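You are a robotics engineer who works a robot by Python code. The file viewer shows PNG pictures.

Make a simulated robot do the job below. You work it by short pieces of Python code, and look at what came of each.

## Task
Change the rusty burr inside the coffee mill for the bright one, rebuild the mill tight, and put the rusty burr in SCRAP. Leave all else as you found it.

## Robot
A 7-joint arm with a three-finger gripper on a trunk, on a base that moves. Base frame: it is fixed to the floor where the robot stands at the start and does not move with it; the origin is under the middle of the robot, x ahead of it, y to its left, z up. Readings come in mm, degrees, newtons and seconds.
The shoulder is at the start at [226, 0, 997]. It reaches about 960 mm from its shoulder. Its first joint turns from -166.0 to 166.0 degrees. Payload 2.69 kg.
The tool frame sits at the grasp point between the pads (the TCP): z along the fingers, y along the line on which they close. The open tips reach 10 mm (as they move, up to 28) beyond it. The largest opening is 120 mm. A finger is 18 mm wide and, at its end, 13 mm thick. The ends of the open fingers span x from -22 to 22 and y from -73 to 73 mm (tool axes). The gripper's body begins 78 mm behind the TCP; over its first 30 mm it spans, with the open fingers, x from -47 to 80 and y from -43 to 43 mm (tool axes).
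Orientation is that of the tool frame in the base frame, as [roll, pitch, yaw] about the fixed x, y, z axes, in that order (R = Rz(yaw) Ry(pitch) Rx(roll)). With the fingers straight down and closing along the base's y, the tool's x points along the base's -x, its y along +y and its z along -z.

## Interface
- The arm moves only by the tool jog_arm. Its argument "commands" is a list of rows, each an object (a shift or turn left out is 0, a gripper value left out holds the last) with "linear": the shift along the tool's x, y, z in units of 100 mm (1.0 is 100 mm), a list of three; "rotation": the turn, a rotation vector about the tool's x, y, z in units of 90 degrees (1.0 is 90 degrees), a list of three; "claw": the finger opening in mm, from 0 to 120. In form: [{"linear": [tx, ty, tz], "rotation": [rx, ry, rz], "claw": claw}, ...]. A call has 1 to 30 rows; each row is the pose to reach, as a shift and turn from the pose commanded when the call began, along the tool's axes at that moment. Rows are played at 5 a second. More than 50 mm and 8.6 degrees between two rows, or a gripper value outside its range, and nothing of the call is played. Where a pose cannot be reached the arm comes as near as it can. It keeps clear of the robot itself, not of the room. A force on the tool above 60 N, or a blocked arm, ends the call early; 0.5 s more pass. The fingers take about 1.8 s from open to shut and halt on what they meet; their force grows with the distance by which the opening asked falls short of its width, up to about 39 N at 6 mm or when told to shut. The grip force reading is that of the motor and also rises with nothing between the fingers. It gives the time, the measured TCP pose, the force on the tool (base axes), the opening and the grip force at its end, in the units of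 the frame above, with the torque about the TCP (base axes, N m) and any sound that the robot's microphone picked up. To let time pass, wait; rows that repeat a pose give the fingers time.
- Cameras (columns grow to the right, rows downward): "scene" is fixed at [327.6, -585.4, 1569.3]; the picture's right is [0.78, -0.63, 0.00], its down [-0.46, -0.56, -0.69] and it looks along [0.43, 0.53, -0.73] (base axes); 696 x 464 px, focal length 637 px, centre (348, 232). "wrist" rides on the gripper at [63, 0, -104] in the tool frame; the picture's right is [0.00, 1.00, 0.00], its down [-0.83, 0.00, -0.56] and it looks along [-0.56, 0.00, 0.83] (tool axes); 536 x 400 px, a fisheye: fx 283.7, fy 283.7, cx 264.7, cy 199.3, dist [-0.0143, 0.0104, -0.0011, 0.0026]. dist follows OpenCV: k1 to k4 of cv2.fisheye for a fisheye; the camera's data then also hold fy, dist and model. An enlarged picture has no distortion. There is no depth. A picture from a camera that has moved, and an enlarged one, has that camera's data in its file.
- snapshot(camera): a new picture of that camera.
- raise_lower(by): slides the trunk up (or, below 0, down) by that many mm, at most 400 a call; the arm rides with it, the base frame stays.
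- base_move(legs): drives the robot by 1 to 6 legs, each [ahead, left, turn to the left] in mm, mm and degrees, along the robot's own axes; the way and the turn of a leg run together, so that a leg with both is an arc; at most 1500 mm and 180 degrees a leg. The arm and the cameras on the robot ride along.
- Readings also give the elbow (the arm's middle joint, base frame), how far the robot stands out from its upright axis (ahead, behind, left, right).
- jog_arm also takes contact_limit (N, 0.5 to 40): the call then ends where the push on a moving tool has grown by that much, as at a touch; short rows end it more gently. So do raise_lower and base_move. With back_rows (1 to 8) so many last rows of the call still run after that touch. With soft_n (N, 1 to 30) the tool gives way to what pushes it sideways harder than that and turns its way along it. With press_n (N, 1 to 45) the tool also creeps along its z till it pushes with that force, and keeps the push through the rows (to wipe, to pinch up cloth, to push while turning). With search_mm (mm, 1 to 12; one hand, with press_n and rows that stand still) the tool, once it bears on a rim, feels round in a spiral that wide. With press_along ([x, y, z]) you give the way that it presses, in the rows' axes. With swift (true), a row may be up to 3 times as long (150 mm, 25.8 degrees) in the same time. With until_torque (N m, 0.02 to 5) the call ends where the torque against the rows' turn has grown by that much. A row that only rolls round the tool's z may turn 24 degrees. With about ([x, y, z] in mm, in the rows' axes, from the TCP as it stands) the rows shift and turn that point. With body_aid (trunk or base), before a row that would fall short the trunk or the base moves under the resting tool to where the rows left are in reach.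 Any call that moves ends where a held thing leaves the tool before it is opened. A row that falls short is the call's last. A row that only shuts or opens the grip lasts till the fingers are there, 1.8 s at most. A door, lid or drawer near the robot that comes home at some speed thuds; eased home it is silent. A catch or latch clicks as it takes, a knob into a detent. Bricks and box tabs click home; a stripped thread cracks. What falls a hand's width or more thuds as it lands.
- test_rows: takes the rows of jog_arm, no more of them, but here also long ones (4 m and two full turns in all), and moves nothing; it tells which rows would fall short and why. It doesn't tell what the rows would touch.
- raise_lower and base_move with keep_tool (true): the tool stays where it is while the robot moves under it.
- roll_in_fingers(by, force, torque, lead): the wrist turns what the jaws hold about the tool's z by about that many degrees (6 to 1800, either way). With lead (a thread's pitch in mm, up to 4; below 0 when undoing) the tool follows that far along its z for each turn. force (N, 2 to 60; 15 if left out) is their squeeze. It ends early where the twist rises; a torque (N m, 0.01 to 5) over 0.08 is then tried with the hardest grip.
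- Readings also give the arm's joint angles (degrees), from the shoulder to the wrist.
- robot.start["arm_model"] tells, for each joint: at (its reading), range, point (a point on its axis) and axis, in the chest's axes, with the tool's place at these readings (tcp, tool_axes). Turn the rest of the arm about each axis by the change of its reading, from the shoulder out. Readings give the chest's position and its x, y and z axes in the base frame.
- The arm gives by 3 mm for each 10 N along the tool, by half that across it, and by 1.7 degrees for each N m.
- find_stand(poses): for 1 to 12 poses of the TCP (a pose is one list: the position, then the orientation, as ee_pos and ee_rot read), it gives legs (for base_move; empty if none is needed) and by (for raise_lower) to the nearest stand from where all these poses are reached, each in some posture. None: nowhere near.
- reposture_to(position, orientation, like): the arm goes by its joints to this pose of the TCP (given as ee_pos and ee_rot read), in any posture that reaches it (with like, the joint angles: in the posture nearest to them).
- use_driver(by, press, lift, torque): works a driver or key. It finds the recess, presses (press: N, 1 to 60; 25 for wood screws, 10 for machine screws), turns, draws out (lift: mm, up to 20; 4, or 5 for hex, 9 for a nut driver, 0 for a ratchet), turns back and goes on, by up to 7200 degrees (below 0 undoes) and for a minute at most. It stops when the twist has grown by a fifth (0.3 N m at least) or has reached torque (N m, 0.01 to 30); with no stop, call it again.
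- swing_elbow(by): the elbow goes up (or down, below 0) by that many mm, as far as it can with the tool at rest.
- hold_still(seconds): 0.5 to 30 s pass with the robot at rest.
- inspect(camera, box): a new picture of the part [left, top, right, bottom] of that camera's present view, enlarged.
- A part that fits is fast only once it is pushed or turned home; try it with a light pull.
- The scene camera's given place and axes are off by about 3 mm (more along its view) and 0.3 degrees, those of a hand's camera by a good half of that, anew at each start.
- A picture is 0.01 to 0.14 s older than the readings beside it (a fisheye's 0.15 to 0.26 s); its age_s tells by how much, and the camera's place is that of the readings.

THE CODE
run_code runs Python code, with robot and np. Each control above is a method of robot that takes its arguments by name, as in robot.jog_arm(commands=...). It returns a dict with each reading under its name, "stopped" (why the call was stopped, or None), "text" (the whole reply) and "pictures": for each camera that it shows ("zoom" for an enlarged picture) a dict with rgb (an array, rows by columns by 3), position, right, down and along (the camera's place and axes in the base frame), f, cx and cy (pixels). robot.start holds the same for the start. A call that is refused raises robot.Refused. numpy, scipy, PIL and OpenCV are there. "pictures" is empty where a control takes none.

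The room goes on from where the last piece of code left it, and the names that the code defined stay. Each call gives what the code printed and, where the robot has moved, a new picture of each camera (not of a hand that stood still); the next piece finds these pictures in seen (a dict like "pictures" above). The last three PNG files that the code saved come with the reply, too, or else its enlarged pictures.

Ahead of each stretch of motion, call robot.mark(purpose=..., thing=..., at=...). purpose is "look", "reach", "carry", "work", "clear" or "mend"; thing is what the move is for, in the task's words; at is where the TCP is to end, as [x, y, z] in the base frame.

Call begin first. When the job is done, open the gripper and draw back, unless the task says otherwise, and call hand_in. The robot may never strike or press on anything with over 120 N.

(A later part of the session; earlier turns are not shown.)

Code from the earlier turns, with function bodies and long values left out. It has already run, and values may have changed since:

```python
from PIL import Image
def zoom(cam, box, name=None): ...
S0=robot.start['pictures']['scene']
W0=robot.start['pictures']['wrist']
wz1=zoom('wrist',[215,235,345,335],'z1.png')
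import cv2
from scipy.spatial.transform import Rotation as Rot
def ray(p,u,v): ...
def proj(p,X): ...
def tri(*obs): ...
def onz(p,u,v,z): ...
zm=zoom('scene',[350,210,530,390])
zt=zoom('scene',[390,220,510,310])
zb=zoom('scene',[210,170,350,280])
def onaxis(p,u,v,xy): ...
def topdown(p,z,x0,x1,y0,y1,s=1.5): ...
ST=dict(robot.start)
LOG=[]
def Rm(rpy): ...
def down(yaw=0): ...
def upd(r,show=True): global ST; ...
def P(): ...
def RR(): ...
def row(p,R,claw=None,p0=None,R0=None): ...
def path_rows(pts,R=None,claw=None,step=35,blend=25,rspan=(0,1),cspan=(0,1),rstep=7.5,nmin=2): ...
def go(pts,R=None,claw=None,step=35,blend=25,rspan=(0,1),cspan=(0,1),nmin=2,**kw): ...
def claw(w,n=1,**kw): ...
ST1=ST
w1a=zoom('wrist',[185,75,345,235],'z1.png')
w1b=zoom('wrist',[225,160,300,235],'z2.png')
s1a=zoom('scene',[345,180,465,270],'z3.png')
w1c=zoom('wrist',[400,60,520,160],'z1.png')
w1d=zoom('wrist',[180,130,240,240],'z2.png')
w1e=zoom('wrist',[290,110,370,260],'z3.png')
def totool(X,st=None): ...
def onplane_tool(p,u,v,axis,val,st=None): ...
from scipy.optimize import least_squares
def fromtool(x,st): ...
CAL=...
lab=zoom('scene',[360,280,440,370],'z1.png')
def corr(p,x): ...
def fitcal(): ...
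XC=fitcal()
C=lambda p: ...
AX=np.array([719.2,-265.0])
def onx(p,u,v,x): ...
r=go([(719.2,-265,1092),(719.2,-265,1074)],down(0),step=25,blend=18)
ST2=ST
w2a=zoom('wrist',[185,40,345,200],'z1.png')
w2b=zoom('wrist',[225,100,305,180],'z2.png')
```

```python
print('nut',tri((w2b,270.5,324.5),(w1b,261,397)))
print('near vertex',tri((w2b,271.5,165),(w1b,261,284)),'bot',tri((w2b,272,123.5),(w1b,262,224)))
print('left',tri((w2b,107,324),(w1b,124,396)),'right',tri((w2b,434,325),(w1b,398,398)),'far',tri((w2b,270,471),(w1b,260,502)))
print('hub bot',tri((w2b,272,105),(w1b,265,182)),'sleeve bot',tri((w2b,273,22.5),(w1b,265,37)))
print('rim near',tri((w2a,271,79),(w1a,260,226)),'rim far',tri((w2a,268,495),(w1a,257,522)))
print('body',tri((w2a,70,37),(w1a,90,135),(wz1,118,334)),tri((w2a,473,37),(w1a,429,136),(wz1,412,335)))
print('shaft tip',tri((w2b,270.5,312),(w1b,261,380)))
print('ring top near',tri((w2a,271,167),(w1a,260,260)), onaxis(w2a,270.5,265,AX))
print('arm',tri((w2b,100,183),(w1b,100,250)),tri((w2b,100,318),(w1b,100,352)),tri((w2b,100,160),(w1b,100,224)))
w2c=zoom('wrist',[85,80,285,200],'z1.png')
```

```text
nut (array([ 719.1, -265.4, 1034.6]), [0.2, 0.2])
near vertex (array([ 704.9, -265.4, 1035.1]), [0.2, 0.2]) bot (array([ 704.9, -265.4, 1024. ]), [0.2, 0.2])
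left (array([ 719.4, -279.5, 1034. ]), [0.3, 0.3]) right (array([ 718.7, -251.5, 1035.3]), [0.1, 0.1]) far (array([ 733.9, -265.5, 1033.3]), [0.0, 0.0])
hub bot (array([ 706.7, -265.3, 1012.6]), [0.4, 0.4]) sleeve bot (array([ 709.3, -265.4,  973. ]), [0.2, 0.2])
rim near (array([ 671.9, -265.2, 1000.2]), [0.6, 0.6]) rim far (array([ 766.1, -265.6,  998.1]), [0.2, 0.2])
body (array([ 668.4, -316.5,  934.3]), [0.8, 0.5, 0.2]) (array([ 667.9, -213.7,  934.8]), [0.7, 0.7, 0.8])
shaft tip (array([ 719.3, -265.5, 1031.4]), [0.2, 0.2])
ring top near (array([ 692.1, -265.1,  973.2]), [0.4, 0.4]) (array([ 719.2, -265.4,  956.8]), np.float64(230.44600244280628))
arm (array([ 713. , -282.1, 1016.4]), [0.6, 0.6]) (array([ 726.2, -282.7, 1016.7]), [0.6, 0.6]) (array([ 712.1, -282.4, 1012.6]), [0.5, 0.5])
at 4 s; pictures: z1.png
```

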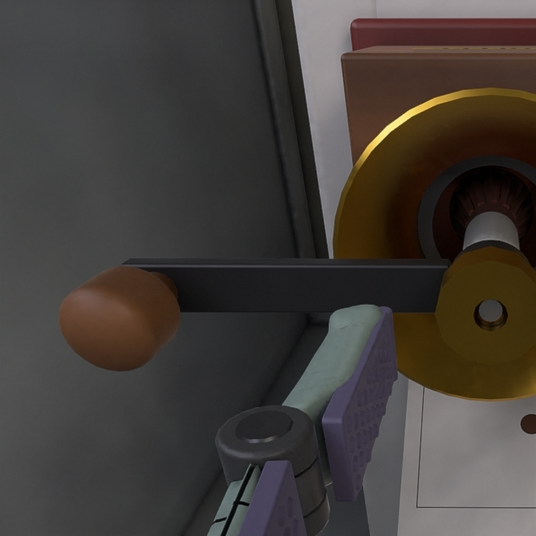

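```python
AX=np.array([719.1,-265.1])
r=go([(*AX,1052.5)],down(0),claw=38,step=15,contact_limit=8)
r=claw(20)
w3=zoom('wrist',[200,90,330,220],'z1.png')
print(onz(w3,268,300,1034.6), proj(w3,[(719.1,-265.4,1034.6)]))
```

```text
t 5.2 pos [719.6, -264.5, 1053.2] rot [-179.9, 0.2, 179.8] F [0.5, 0.2, -0.8] T [0.02, -0.02, -0.03] w 38.3 g 0.0 stop None
   > joints allow a turn about the tool's z of: [60.0, -290.0]
t 6.5 pos [719.8, -265.9, 1054.4] rot [-179.6, 0.2, -180.0] F [0.9, -4.1, -0.1] T [-0.02, -0.01, -0.07] w 27.4 g 37.8 stop None
   > mean force: [0.59, -2.56, -0.25]
   > joints allow a turn about the tool's z of: [60.0, -290.0]
[ 716.1 -264.1 1034.6] [[257.80600511 321.23361331]]
at 7 s; pictures: scene, wrist, z1.png
```

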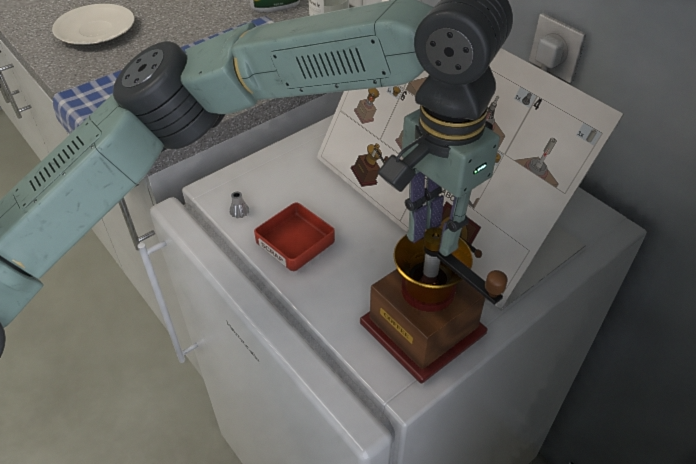

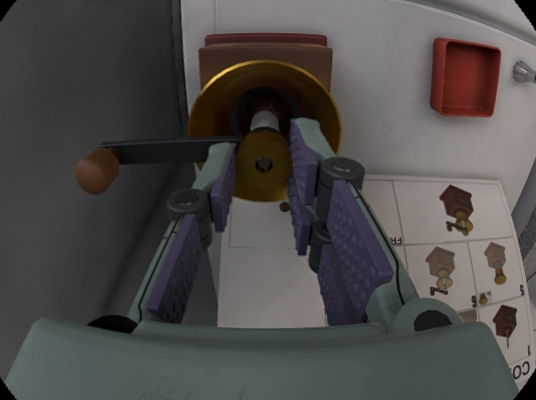

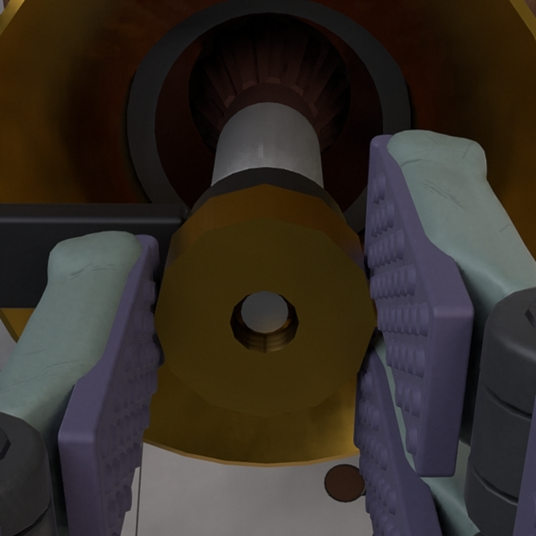

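```python
for p,st in [(W0,robot.start),(w1b,ST1),(w2b,ST2),(w3,ST)]:
    R=Rm(st['ee_rot']).inv()
    print(R.apply(p['position']-np.array(st['ee_pos'])).round(2),R.apply(p['right']).round(4),R.apply(p['along']).round(4),p['position'])
s3=zoom('scene',[360,280,440,370])
def shift(a,b,box=None):
    g=lambda p: cv2.cvtColor(p['rgb'],cv2.COLOR_RGB2GRAY).astype(np.float32)
    A,B=g(a),g(b)
    if box: l,t,r_,b_=box;A=A[t:b_,l:r_];B=B[t:b_,l:r_]
    M=np.eye(2,3,dtype=np.float32)
    cc,M=cv2.findTransformECC(A,B,M,cv2.MOTION_TRANSLATION,(3,100,1e-5),None,5);return M[:,2].round(2),round(cc,3)
print(shift(lab,s3,(120,130,520,460)))
w3b=zoom('wrist',[185,20,345,180],'z1.png')
print(proj(w3b,[(668.4,-316.5,934.3),(667.9,-213.7,934.8)]))
```

```text
[  62.9     0.58 -104.1 ] [0.0051 1.     0.0014] [-0.5556  0.0014  0.8314] [ 341.7 -288.3 1160.5]
[  63.76   -0.24 -103.38] [ 5.1e-03  1.0e+00 -9.0e-04] [-0.5565  0.0036  0.8309] [ 596.7 -263.6 1197.3]
[  61.71    0.55 -104.91] [0.0049 0.9999 0.0016] [-0.5548  0.0014  0.8319] [ 657.2 -265.8 1178.7]
[  63.64    1.67 -104.34] [2.1e-03 1.0e+00 5.0e-04] [-5.555e-01  7.000e-04  8.315e-01] [ 655.8 -263.5 1158.5]
(array([-0.04, -0.04], dtype=float32), 1.0)
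[[ 61.32551552 128.30520303]
 [473.80938866 127.28157752]]
at 7 s; pictures: z1.png
```

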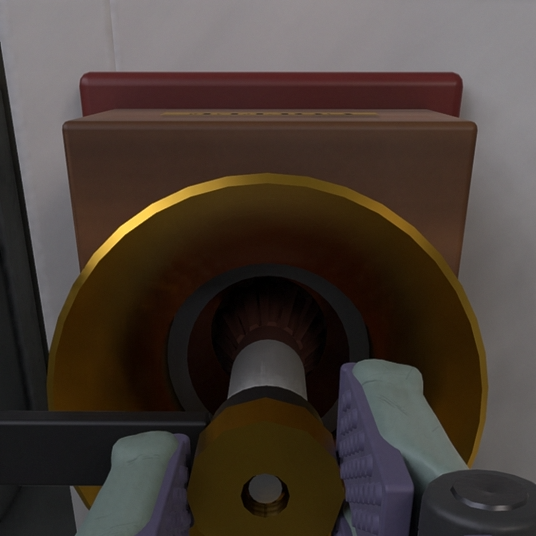

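```python
sa=0.5556; ca=np.sqrt(1-sa*sa)
RCT=np.array([[0,1,0],[-ca,0,-sa],[-sa,0,ca]]).T  # cam axes in tool
def campose(p):
    Rc=np.stack([p['right'],p['down'],p['along']],1)
    R=Rot.from_matrix(Rc@RCT.T)
    return np.array(p['position'])-R.apply([63,0,-104]),R
def fmt(p,R): return str(np.round(p,2))+' '+str((R*down(0).inv()).as_rotvec(degrees=True).round(2))
cp,cR=campose(W0);print('start',fmt(cp,cR),fmt(robot.start['ee_pos'],Rm(robot.start['ee_rot'])))
for st,tg,pic,nx in [(robot.start,(660,-265,1095),w1b,LOG[0]),(LOG[0],(719.2,-265,1074),w2b,LOG[1]),(LOG[1],(719.1,-265.1,1052.5),w3,LOG[3])]:
    d=row(tg,down(0),None,np.array(st['ee_pos']),Rm(st['ee_rot']))
    cp=cp+cR.apply(np.array(d['linear'])*100);cR=cR*Rot.from_rotvec(np.array(d['rotation'])*90,degrees=True)
    print('cmd',fmt(cp,cR),'cam',fmt(*campose(pic)),'read',fmt(nx['ee_pos'],Rm(nx['ee_rot'])),nx['robot x, y, heading'],nx['chest position'])
print(fmt(*campose(seen['wrist'])),fmt(*campose(w3b)))
r=robot.snapshot(camera='wrist');print(r['text'],r.keys())
```

```text
start [ 404.7  -287.96 1056.5 ] [ 0.01 -0.    0.29] [ 404.6 -288.7 1056.4] [ 0.1 -0.  -0. ]
cmd [ 659.98 -262.92 1095.07] [-0.09 -0.    0.29] cam [ 659.45 -263.22 1093.15] [0.15 0.14 0.09] read [ 660.1 -263.4 1093.7] [ 0.1  0.2 -0.2] [-4.2, -1.6, 0.3] [124.7, -1.2, 998.0]
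cmd [ 719.16 -264.08 1075.59] [-0.19 -0.2   0.49] cam [ 720.29 -265.8  1074.75] [-0.29 -0.05  0.48] read [ 719.1 -266.5 1073.9] [-0.2 -0.1  0.2] [-4.2, -1.6, 0.3] [124.6, -1.2, 998.0]
cmd [ 719.19 -262.67 1054.19] [ 0.01 -0.1   0.29] cam [ 719.16 -264.15 1054.72] [-0.43 -0.2   0.12] read [ 719.8 -265.9 1054.4] [-0.4 -0.2 -0. ] [-4.2, -1.6, 0.3] [124.7, -1.4, 998.0]
[ 719.16 -264.15 1054.72] [-0.43 -0.2   0.12] [ 719.16 -264.15 1054.72] [-0.43 -0.2   0.12]
taken dict_keys(['stopped', 'text', 'taken', 'pictures'])
at 7 s; pictures: none, as the robot has not moved
```

```python
POSE=[None,None]
def refresh():
    p=robot.snapshot(camera='wrist')['pictures']['wrist']
    a,R=campose(p)
    POSE[0]=0.75*a+0.25*np.array(ST['ee_pos']);POSE[1]=R
    return p
def P(): return POSE[0]
def RR(): return POSE[1]
_upd=upd
def upd(r,show=True):
    _upd(r,show); global WL; WL=refresh()
    if show: print('   cam-pose',fmt(*campose(WL)),'j',r.get('joint angles'))
    return r
robot.mark(purpose='work',thing='nut of the coffee mill',at=[719.1,-265.1,1053])
r=upd(robot.jog_arm(commands=[{'rotation':[0,0,-a/90],'linear':[0,-0.004,0]} for a in (3,6,9,12,15,18)],until_torque=0.8))
s3=zoom('scene',[360,280,440,370]);print(shift(lab,s3,(120,130,520,460)))
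w3=zoom('wrist',[170,20,370,220],'z1.png')
```

```text
t 8.4 pos [719.9, -265.8, 1054.5] rot [-179.7, 0.1, -162.4] F [-0.5, 0.7, -0.3] T [-0.01, 0.03, -0.01] w 27.4 g 37.6 stop None
   > joints allow a turn about the tool's z of: [70.0, -270.0]
   cam-pose [ 719.28 -263.82 1054.03] [-0.11 -0.23 17.94] j [-10.1, 112.9, 74.2, 69.8, 72.7, 111.5, 96.0]
(array([-0.04, -0.05], dtype=float32), 1.0)
at 8 s; pictures: scene, wrist, z1.png
```

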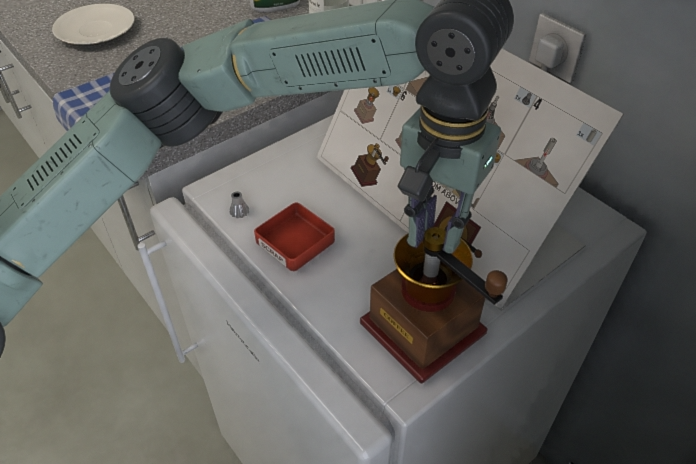

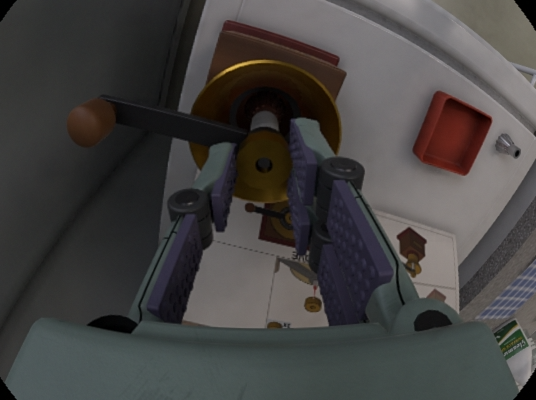

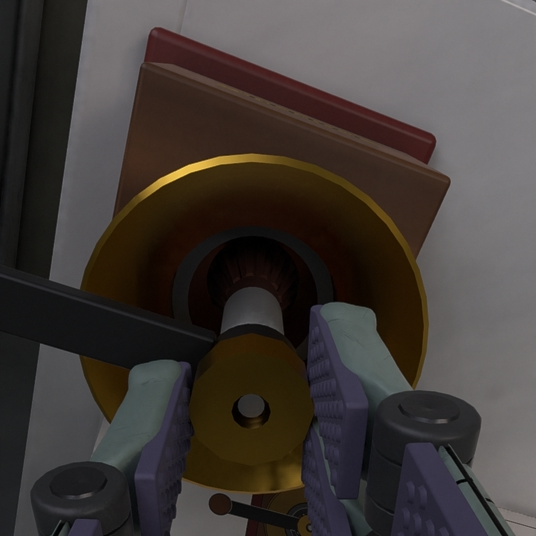

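```python
n0=zoom('scene',[405,215,465,275],'z1.png')
r=upd(robot.roll_in_fingers(by=-360,force=15,lead=-1.25))
n1=zoom('scene',[405,215,465,275],'z2.png')
w4=zoom('wrist',[200,90,330,220],'z3.png')
```

```text
t 20.5 pos [718.0, -266.2, 1058.7] rot [-179.9, -0.3, 18.2] F [0.5, -0.1, -0.2] T [0.03, -0.03, 0.06] w 40.8 g 0.0 stop None
   > mean force: [-0.52, 0.33, -1.73]
   > fingers rolled: -360.0
   > strokes: 3
   cam-pose [ 718.38 -265.   1057.46] [ 1.5000e-01  2.4000e-01 -1.6155e+02] j [-11.1, 119.3, 82.6, 69.3, 64.4, 106.3, -81.9]
at 21 s; pictures: scene, wrist, z1.png, z2.png, z3.png
```

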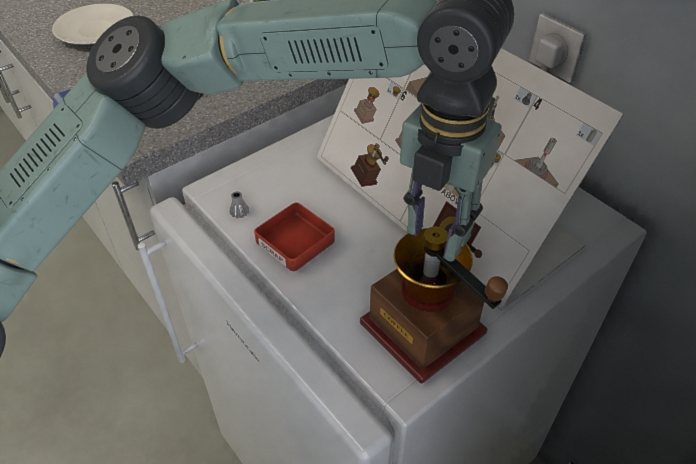

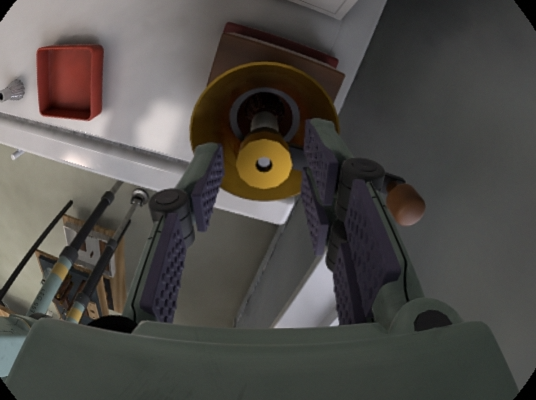

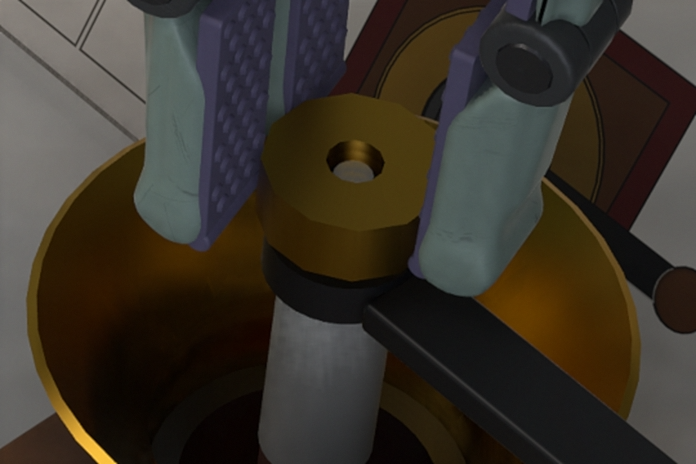

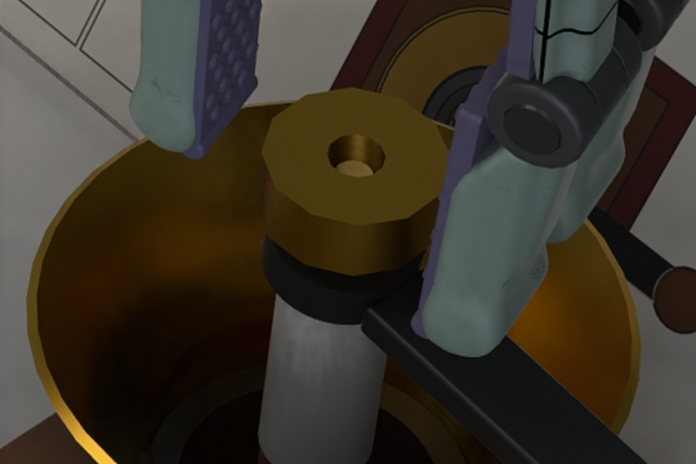

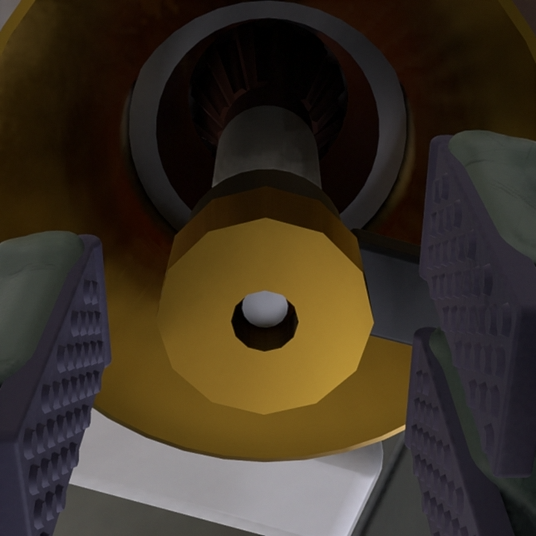

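```python
print(onz(w4,265.3,321,1035.9),onz(w4,157.5,321,1035.9),onz(w4,375,320,1035.9),onz(w4,265,218,1035.9),onz(w4,266,415,1035.9))
print(tri((w4,265.3,308),(w2b,270.5,312),(w1b,261,380)))
r=upd(robot.jog_arm(commands=[row([718.9,-264.8,1054.2],down(198.4))]))
r=upd(robot.roll_in_fingers(by=-720,force=15,lead=-1.25))
n2=zoom('scene',[405,215,465,275],'z2.png')
w5=zoom('wrist',[200,90,330,220],'z3.png')
```

```text
[ 717.8 -265.  1035.9] [ 713.4 -251.8 1035.9] [ 722.4 -278.3 1035.9] [ 731.  -260.5 1035.9] [ 704.4 -269.5 1035.9]
(array([ 718.3, -265.2, 1032.9]), [0.4, 0.4, 0.2])
t 21.0 pos [718.7, -265.0, 1054.0] rot [-179.9, -0.3, 18.2] F [0.0, -0.5, 0.4] T [-0.02, 0.0, 0.01] w 40.8 g 0.1 stop None
   > joints allow a turn about the tool's z of: [250.0, -90.0]
   cam-pose [ 718.25 -264.16 1054.43] [   0.17    0.39 -161.61] j [-11.3, 119.1, 82.7, 69.7, 64.5, 106.0, -82.0]
t 50.2 pos [717.9, -264.6, 1058.1] rot [-179.3, 0.1, 18.7] F [0.6, 0.2, -0.1] T [-0.03, -0.02, 0.0] w 40.8 g 0.0 stop None
   > mean force: [-0.09, 0.11, -1.24]
   > fingers rolled: -720.0
   > strokes: 5
   cam-pose [ 717.58 -264.22 1058.  ] [  -0.42    0.99 -161.03] j [-10.5, 119.3, 82.6, 68.3, 64.5, 107.3, -82.2]
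at 50 s; pictures: scene, wrist, z2.png, z3.png
```

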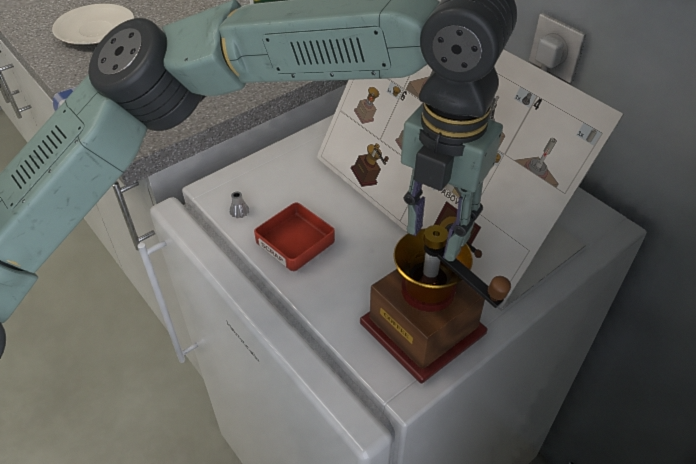

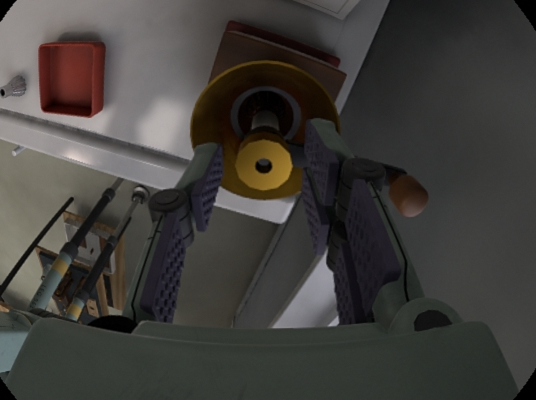

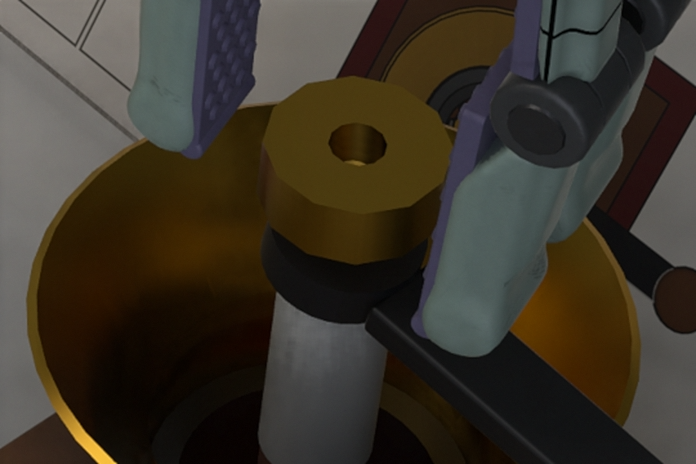

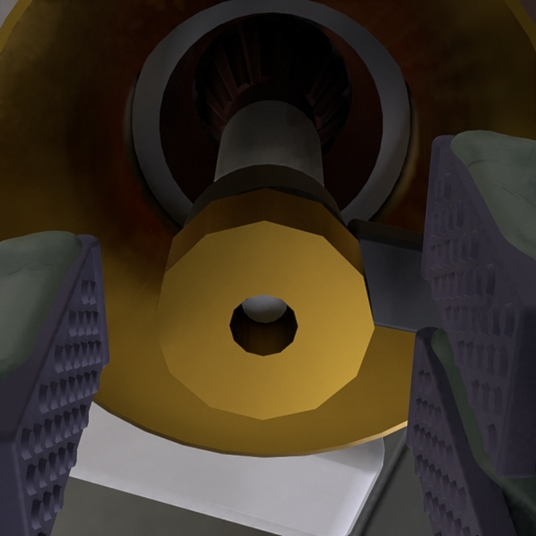

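```python
r=upd(robot.jog_arm(commands=[row([718.6,-264.7,1056.6],down(198.7))]))
r=upd(robot.roll_in_fingers(by=-1440,force=15,lead=-1.25))
n3=zoom('scene',[400,205,470,275],'z2.png')
w6=zoom('wrist',[200,90,330,220],'z3.png')
```

```text
t 50.9 pos [718.0, -265.5, 1057.8] rot [-179.7, -0.2, 18.6] F [0.4, 0.5, 0.1] T [0.03, -0.02, -0.01] w 40.8 g 0.1 stop None
   > joints allow a turn about the tool's z of: [250.0, -90.0]
   cam-pose [ 718.42 -264.8  1056.28] [   0.21    0.48 -160.96] j [-10.9, 119.2, 82.5, 68.8, 64.7, 106.7, -82.3]
t 67.8 pos [717.5, -265.3, 1064.1] rot [-179.4, 0.0, 88.9] F [-0.1, 0.0, -0.5] T [-0.01, 0.0, -0.03] w 27.0 g 38.5 stop it has come off its thread and is still held
   > fingers rolled: -430.0
   > strokes: 3
   > stopped: it has come off its thread and is still held
   cam-pose [ 716.97 -265.04 1062.88] [ -0.5    0.54 -90.76] j [-10.9, 121.7, 85.4, 67.7, 61.0, 105.5, -151.0]
at 68 s; pictures: scene, wrist, z2.png, z3.png
```

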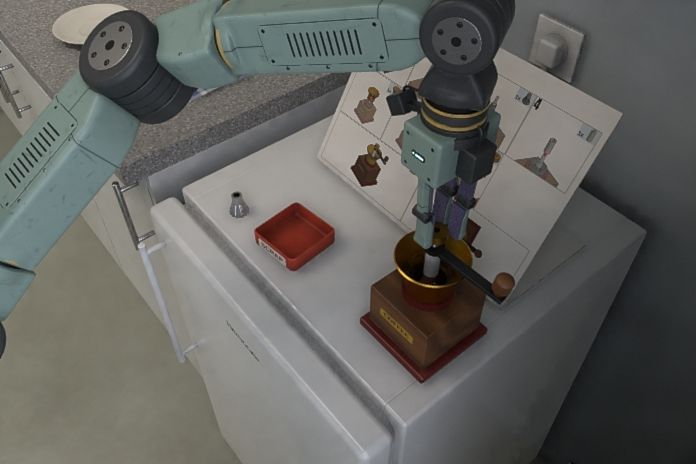

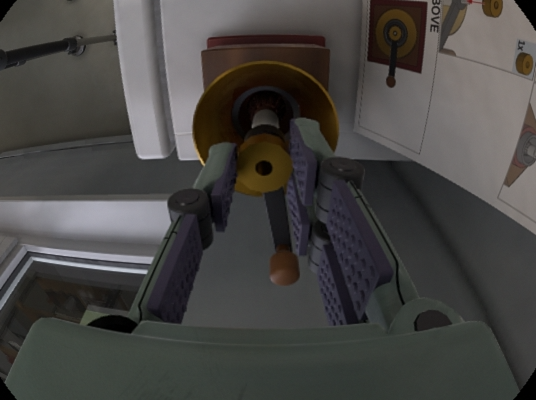

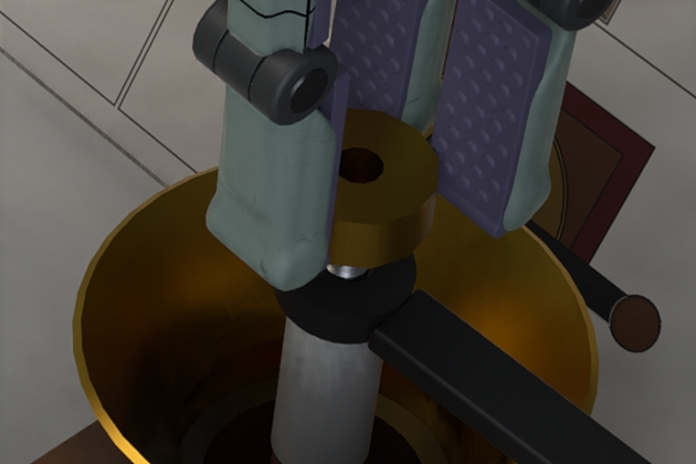

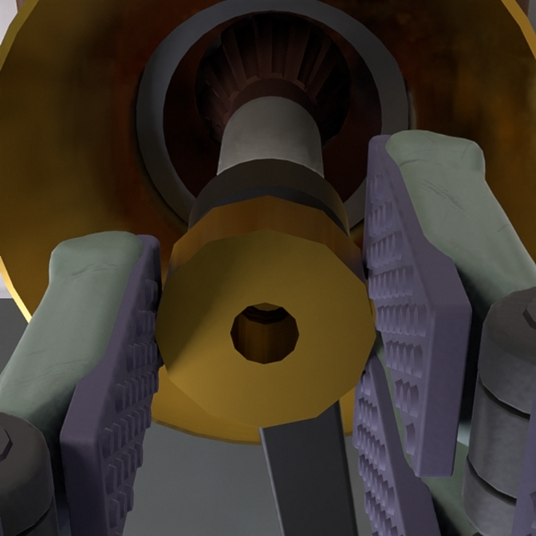

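```python
robot.mark(purpose='carry',thing='nut of the coffee mill',at=[642,-128,882])
rows=path_rows([(717,-265,1092),(642,-128,1075),(642,-128,892)],down(268),step=42,blend=[14,70],rspan=(.1,.8))
print(len(rows),robot.test_rows(commands=rows)['text'])
r=upd(robot.jog_arm(commands=rows))
r=go([(642,-128,876)],down(268),step=3,contact_limit=3)
a=zoom('wrist',[200,90,330,220],'z1.png')
u,v=proj(C(S0),[642,-128,865])[0]
b=zoom('scene',[u-45,v-35,u+45,v+25],'z2.png')
```

```text
11 every row is in reach
t 69.1 pos [675.4, -190.6, 1084.0] rot [180.0, 0.1, 88.4] F [0.3, -0.4, 0.3] T [-0.02, 0.03, 0.0] w 0.2 g 24.9 stop stopped in row 5: the held thing left the tool; the commanded pose is now the measured one
   > joints allow a turn about the tool's z of: [330.0, -20.0]
   > stopped in row 5: the held thing left the tool; the commanded pose is now the measured one
   cam-pose [ 674.68 -189.66 1083.21] [-1.10e-01 -5.00e-02 -9.14e+01] j [-27.7, 123.9, 75.8, 83.2, 56.7, 105.5, -153.0]
t 78.5 pos [644.6, -127.4, 877.7] rot [-179.9, 0.2, 87.9] F [-0.9, 0.6, -0.3] T [0.04, -0.01, 0.03] w 0.2 g 25.0 stop None
   > joints allow a turn about the tool's z of: [330.0, -20.0]
   cam-pose [ 643.77 -126.94  878.17] [ -0.11  -0.13 -91.77] j [-42.8, 109.9, 84.9, 113.8, 69.7, 86.4, -159.3]
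at 79 s; pictures: scene, wrist, z1.png, z2.png
```

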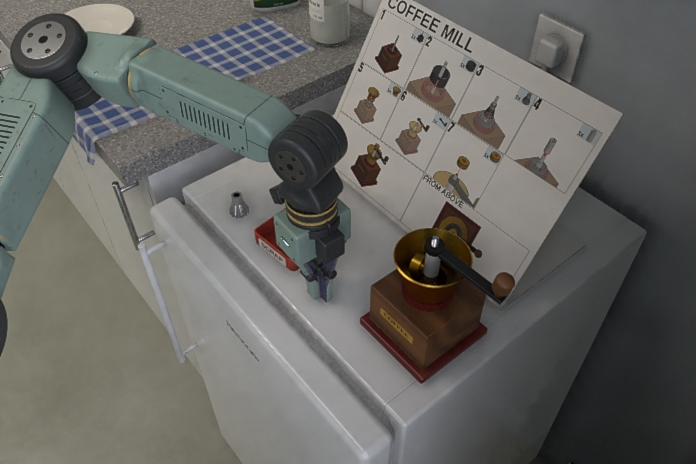

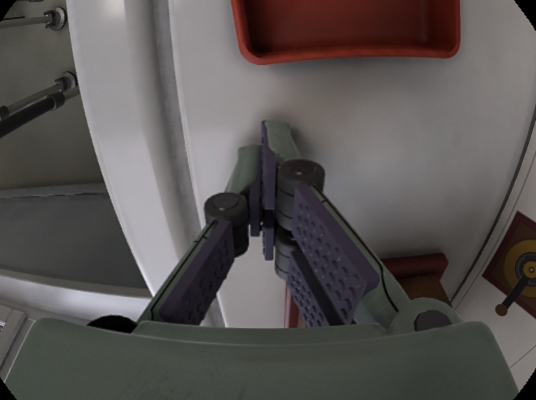

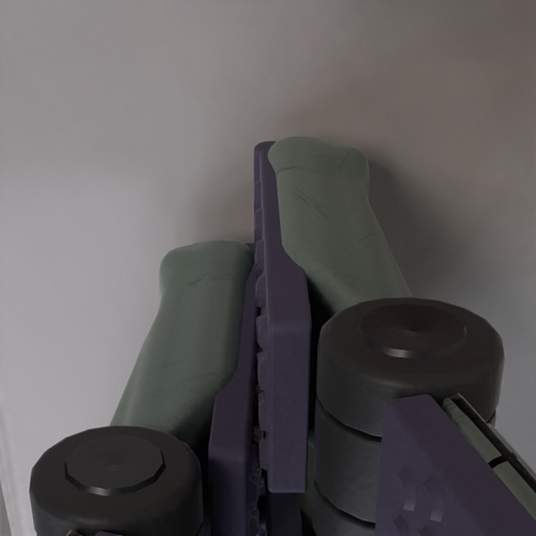

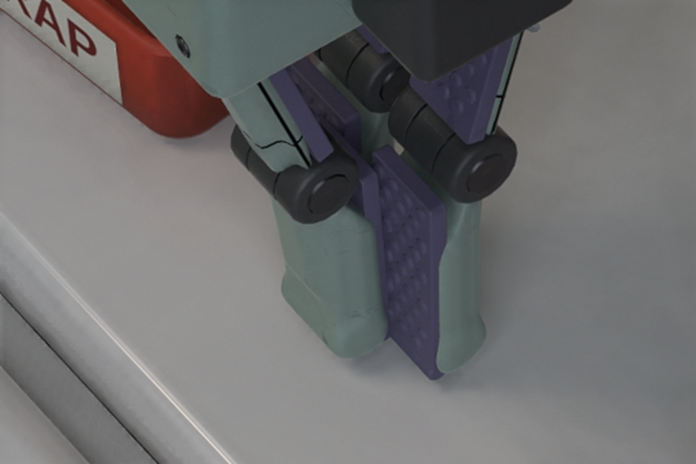

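```python
class Halt(Exception): pass
def must(r):
    if r['stopped']: raise Halt(r['stopped'])
    return r
m1=zoom('scene',[392,222,462,292],'z1.png')
m2=zoom('scene',[390,220,520,310],'z2.png')
def bright(p,name,g=0.55):
    Image.fromarray((255*(p['rgb']/255.)**g).astype(np.uint8)).save(name)
bright(m1,'z1.png');bright(n3,'z3.png')
for d in rows[:6]: print(np.round(d['linear'],3),np.round(d['rotation'],3))
s3=zoom('scene',[360,280,440,370]);print(shift(lab,s3,(120,130,520,460)))
st=dict(ee_pos=campose(a)[0],ee_rot=campose(a)[1].as_euler('xyz',degrees=True))
print(onplane_tool(a,255,146,0,22,st),onplane_tool(a,250,243,0,9,st))
st=dict(ee_pos=campose(w6)[0],ee_rot=campose(w6)[1].as_euler('xyz',degrees=True))
print(onplane_tool(w6,371,138,0,22,st),onplane_tool(w6,158,238,0,9,st),onplane_tool(w6,455,318,0,22,st),onplane_tool(w6,84,436,0,9,st))
```

```text
[ 0.    -0.001 -0.08 ] [0. 0. 0.]
[ 0.08  -0.049 -0.272] [0. 0. 0.]
[ 0.409 -0.234 -0.234] [-0.001 -0.     0.002]
[ 0.755 -0.429 -0.189] [-0.002 -0.     0.004]
[ 1.085 -0.614 -0.07 ] [-0.004 -0.     0.007]
[ 1.307 -0.736  0.229] [-0.005 -0.     0.009]
(array([-0.11, -0.08], dtype=float32), 0.998)
[22.  -1.3 22.2] [ 9.  -2.1 24.2]
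[22.  12.5 25.1] [  9.  -13.7  25.8] [ 22.   15.7 -22.4] [  9.  -16.7 -20.4]
at 79 s; pictures: z2.png, z1.png, z3.png
```

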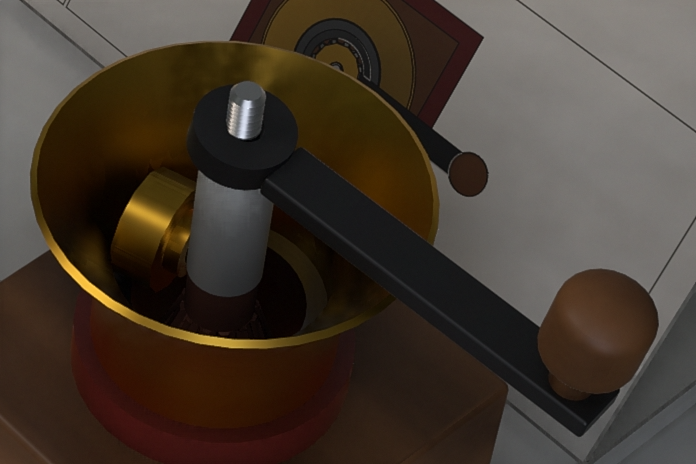

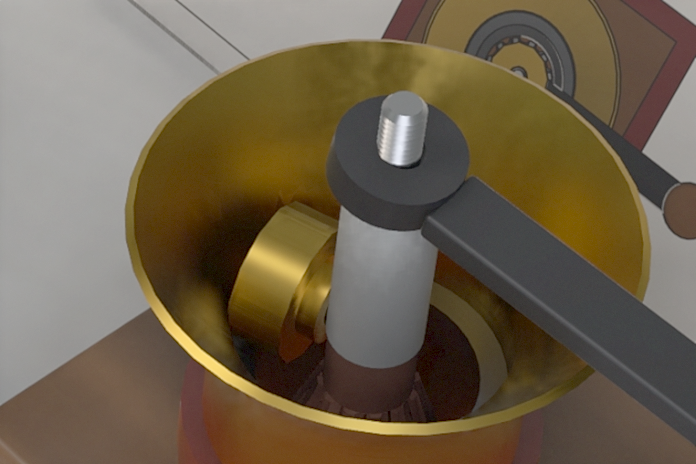

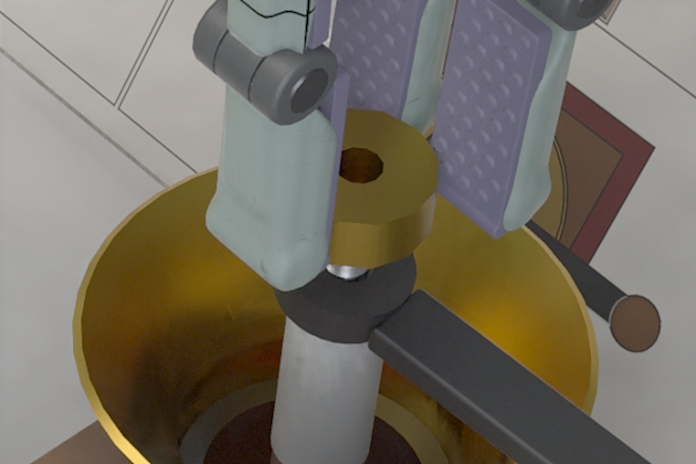

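```python
AX=np.array([718.5,-265.1])
e=onz(C(m2),600,412,1016.5); h=onz(C(m2),285,162,1016.5); print(e,h,np.degrees(np.arctan2(*(e-h)[1::-1])))
ang=np.arctan2(*(e-h)[1::-1]); dirv=np.array([np.cos(ang),np.sin(ang)]); G=AX+40*dirv; yawc=np.degrees(ang)+360
print(G,yawc,onaxis(C(m1),403,105,AX),onaxis(C(m1),401,151,AX))
robot.mark(purpose='reach',thing='crank of the coffee mill',at=[*G,1033])
rows=path_rows([(644,-135,1085),(*G,1085),(*G,1070)],down(yawc),claw=30,step=42,blend=[80,15],cspan=(.05,1))
print(len(rows),robot.test_rows(commands=rows)['text'])
r=must(upd(robot.jog_arm(commands=rows)))
w7=zoom('wrist',[185,10,345,170]);bright(w7,'z1.png',.7)
w7b=zoom('wrist',[225,20,305,100]);bright(w7b,'z2.png',.6)
```

```text
[ 721.  -368.8 1016.5] [ 720.1 -277.6 1016.5] -89.43459947673124
[ 718.89471762 -305.09805243] 270.56540052326875 (array([ 718.5, -265.1, 1030.1]), np.float64(736.3734874560279)) (array([ 719. , -265.7, 1018.5]), np.float64(744.8326141237269))
12 every row is in reach
t 81.3 pos [717.5, -306.5, 1067.3] rot [-179.9, -0.1, 89.8] F [0.8, 0.4, -0.2] T [-0.02, 0.02, -0.03] w 30.0 g 0.0 stop None
   > joints allow a turn about the tool's z of: [320.0, -20.0]
   cam-pose [ 716.91 -305.21 1067.25] [-1.000e-02  8.000e-02 -8.971e+01] j [-3.2, 120.2, 85.6, 61.4, 64.5, 107.5, -153.3]
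at 81 s; pictures: scene, wrist, z1.png, z2.png
```

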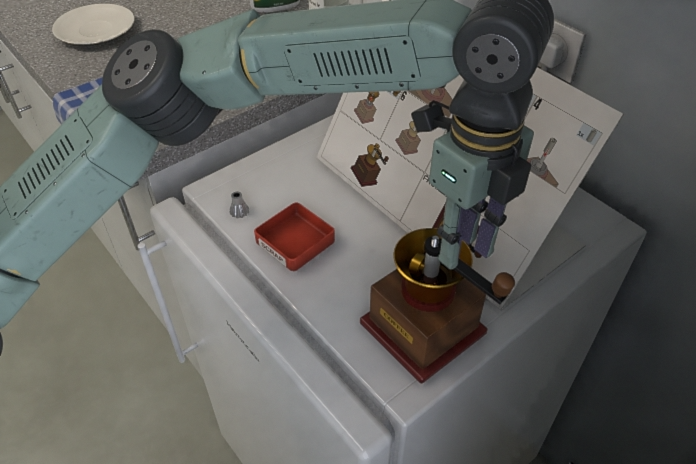

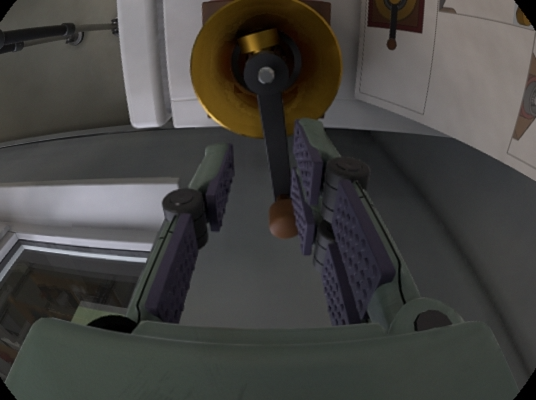

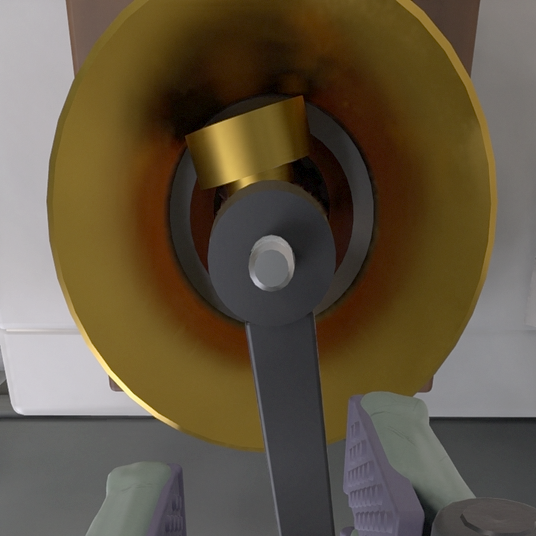

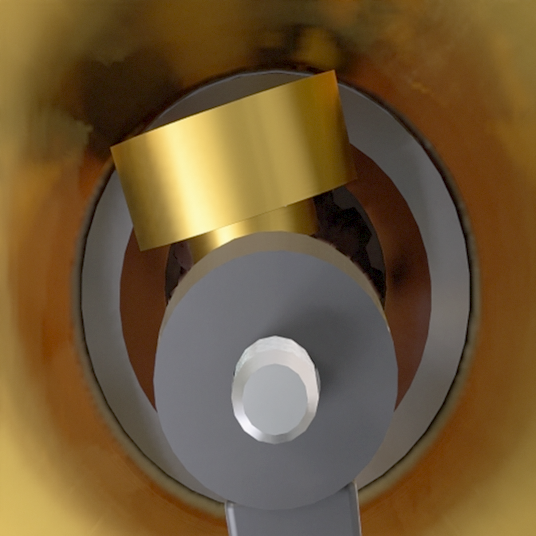

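```python
for z in (968,972,976):
    a,b,c,d=[onz(w7b,*uv,z) for uv in [(110,148),(335,69),(141,251),(356,178)]]
    print(z,a[:2]-AX,b[:2]-AX,c[:2]-AX,d[:2]-AX,np.linalg.norm(a-b),np.linalg.norm(c-d),np.linalg.norm(a-c))
print('tip',tri((w7b,275.5,399),(C(m1),403,105)),tri((w7b,275.5,399),(w2b,270.5,312),(w1b,261,380)))
print('tip dia',onz(w7b,232,398,1030),onz(w7b,318,398,1030),onz(w7b,244,398,1031),onz(w7b,307,398,1031))
print('hub',tri((w7b,276,380),(C(m1),401,150)),onz(w7b,155,380,1019),onz(w7b,398,380,1019))
for z in (955,958,961,964):
    print('ring',z,[ (onz(w7b,*uv,z)[:2]-AX).round(1) for uv in [(82,295),(470,295),(120,290),(431,295),(275,68)]],[ (onz(w6,*uv,z)[:2]-AX).round(1) for uv in [(140,140),(409,140),(275,-2)]])
def overlay(p,polys,name,g=.6,s=1):
    im=(255*(p['rgb']/255.)**g).astype(np.uint8).copy()
    if s!=1: im=cv2.resize(im,None,fx=s,fy=s,interpolation=cv2.INTER_CUBIC)
    cols=[(0,255,0),(0,255,255),(255,0,255),(255,60,60),(80,80,255)]
    for i,pl in enumerate(polys):
        uv=((proj(p,pl)+.5)*s-.5)*16
        cv2.polylines(im,[uv.round().astype(np.int32)],True,cols[i%5],1,cv2.LINE_AA,4)
    Image.fromarray(im).save(name)
def circ(c,r,n=(0,0,1),k=48,ph=0):
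    n=np.array(n,float);n/=np.linalg.norm(n);a=np.cross(n,[0,0,1.]) if abs(n[2])<.95 else np.cross(n,[0,1.,0]);a/=np.linalg.norm(a);b=np.cross(n,a)
    t=np.arange(k)*2*np.pi/k+np.radians(ph);return np.array(c)+r*(np.outer(np.cos(t),a)+np.outer(np.sin(t),b))
z=972
a,b,c,d=[onz(w7b,*uv,z) for uv in [(110,148),(335,69),(141,251),(356,178)]]
no=(a+b)/2;ni=(c+d)/2;nn=np.cross([0,0,1],b-a);nn/=np.linalg.norm(nn);print(no,ni,nn)
pol=[circ(no,14,nn,12),circ(ni,14,nn,12),circ(ni-4.5*nn,7.5,nn),circ((*AX,959),24.5),circ((*AX,999),47)]
overlay(C(m1),pol,'z1.png');overlay(w7b,pol,'z2.png')
w7c=zoom('wrist',[200,60,340,250]);bright(w7c,'z3.png',.7)
```

```text
968 [-20.8  18.6] [ 6.1 26.6] [-17.5   7.8] [ 9.  15.7] 28.06439024814184 27.65248632582611 11.292918134831224
972 [-20.4  18.7] [ 5.9 26.5] [-17.2   8.1] [ 8.8 15.8] 27.43228025520295 27.116231301565485 11.072488428533102
976 [-20.   18.8] [ 5.8 26.4] [-16.9   8.4] [ 8.5 16. ] 26.896096371034922 26.512638495630696 10.852188719332137
tip (array([ 717.9, -264.8, 1030.3]), [0.6, 0.6]) (array([ 717.9, -265. , 1033.3]), [1.1, 0.8, 0.3])
tip dia [ 713.6 -264.4 1030. ] [ 721.4 -264.4 1030. ] [ 714.7 -264.2 1031. ] [ 720.4 -264.2 1031. ]
hub (array([ 718.3, -265.1, 1018.8]), [0.9, 0.9]) [ 705.8 -264.5 1019. ] [ 729.5 -264.4 1019. ]
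ring 955 [array([-26.7,   1.6]), array([25.5,  1.9]), array([-21.6,   2.2]), array([20.3,  1.9]), array([-0.9, 26.9])] [array([-27.7,  -4.3]), array([25.1, -4.8]), array([-0.9, 21.7])]
ring 958 [array([-26.4,   1.9]), array([25.2,  2.2]), array([-21.3,   2.5]), array([20. ,  2.1]), array([-0.9, 26.8])] [array([-27.3,  -3.4]), array([24.8, -3.9]), array([-0.9, 22.2])]
ring 961 [array([-26. ,   2.2]), array([24.8,  2.5]), array([-21. ,   2.8]), array([19.7,  2.4]), array([-0.9, 26.7])] [array([-26.9,  -2.4]), array([24.4, -2.9]), array([-0.9, 22.8])]
ring 964 [array([-25.7,   2.5]), array([24.4,  2.8]), array([-20.7,   3.1]), array([19.4,  2.7]), array([-1. , 26.7])] [array([-26.5,  -1.5]), array([24.1, -1.9]), array([-0.9, 23.4])]
[ 711.25 -242.5   972.  ] [ 714.3  -253.15  972.  ] [-0.28433655  0.95872453  0.        ]
at 81 s; pictures: z1.png, z2.png, z3.png
```

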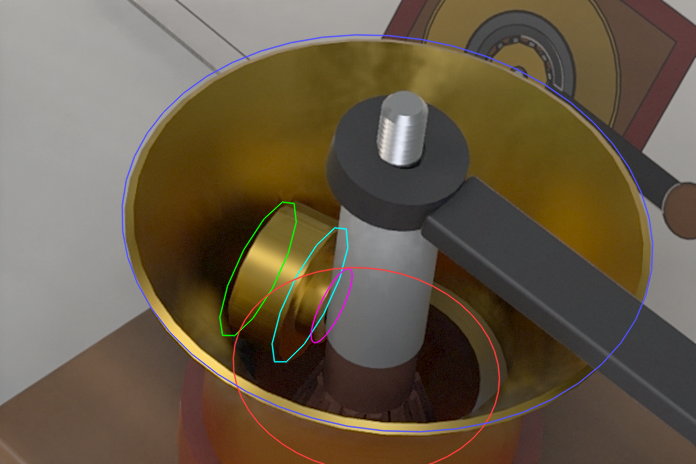

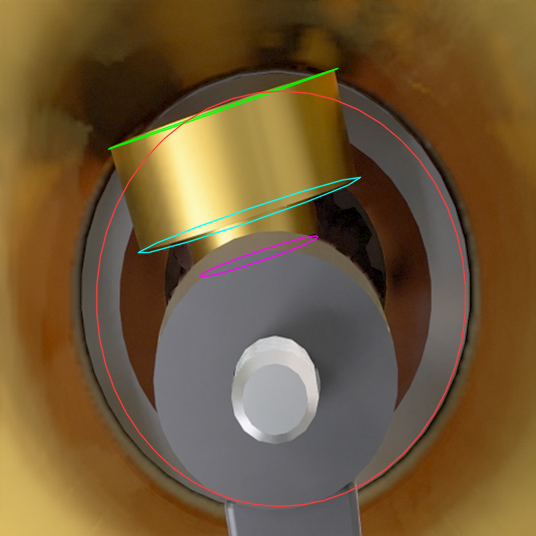

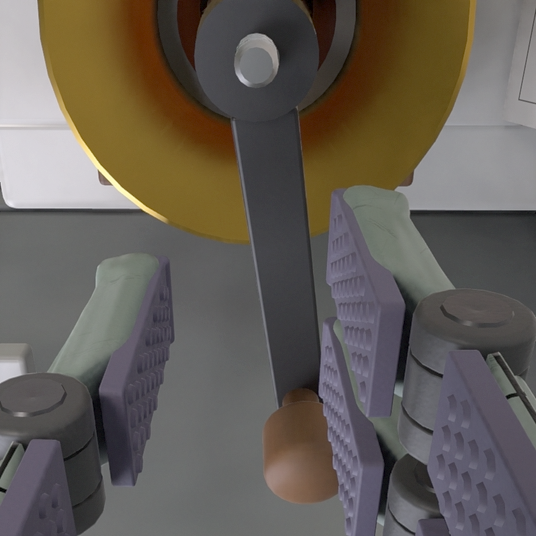

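```python
pts=[onz(w7c,*uv,1016.5) for uv in [(232,125),(298,112),(274,385),(319,370)]]
print(pts); a=(pts[0]+pts[1])/2;b=(pts[2]+pts[3])/2
ang=np.arctan2(*(b-a)[1::-1]); dirv=np.array([np.cos(ang),np.sin(ang)]); yawc=np.degrees(ang)+360
G=np.array([718.0,-264.8])+40*dirv; print(G,yawc,a,b)
r=must(go([(*G,1050),(*G,1030.5)],down(yawc),claw=24,step=15,blend=10,rspan=(0,.5),contact_limit=6))
w8=zoom('wrist',[195,30,335,220]);bright(w8,'z1.png',.7)
s8=zoom('scene',[400,210,520,310]);bright(s8,'z2.png',.7)
```

```text
[array([ 712.7, -277.8, 1016.5]), array([ 726.1, -275.2, 1016.5]), array([ 722.6, -340.6, 1016.5]), array([ 733.7, -336.2, 1016.5])]
[ 723.59862246 -304.40625489] 278.04585344601765 [ 719.4 -276.5 1016.5] [ 728.15 -338.4  1016.5 ]
t 83.3 pos [723.0, -306.0, 1030.1] rot [-180.0, -0.1, 97.9] F [0.5, 0.4, 0.1] T [0.0, -0.01, -0.03] w 24.2 g 0.0 stop None
   > joints allow a turn about the tool's z of: [330.0, -10.0]
   cam-pose [ 722.72 -304.85 1030.8 ] [ 8.000e-02  1.800e-01 -8.183e+01] j [-5.1, 118.2, 87.5, 65.9, 64.7, 103.3, -162.4]
at 83 s; pictures: scene, wrist, z1.png, z2.png
```

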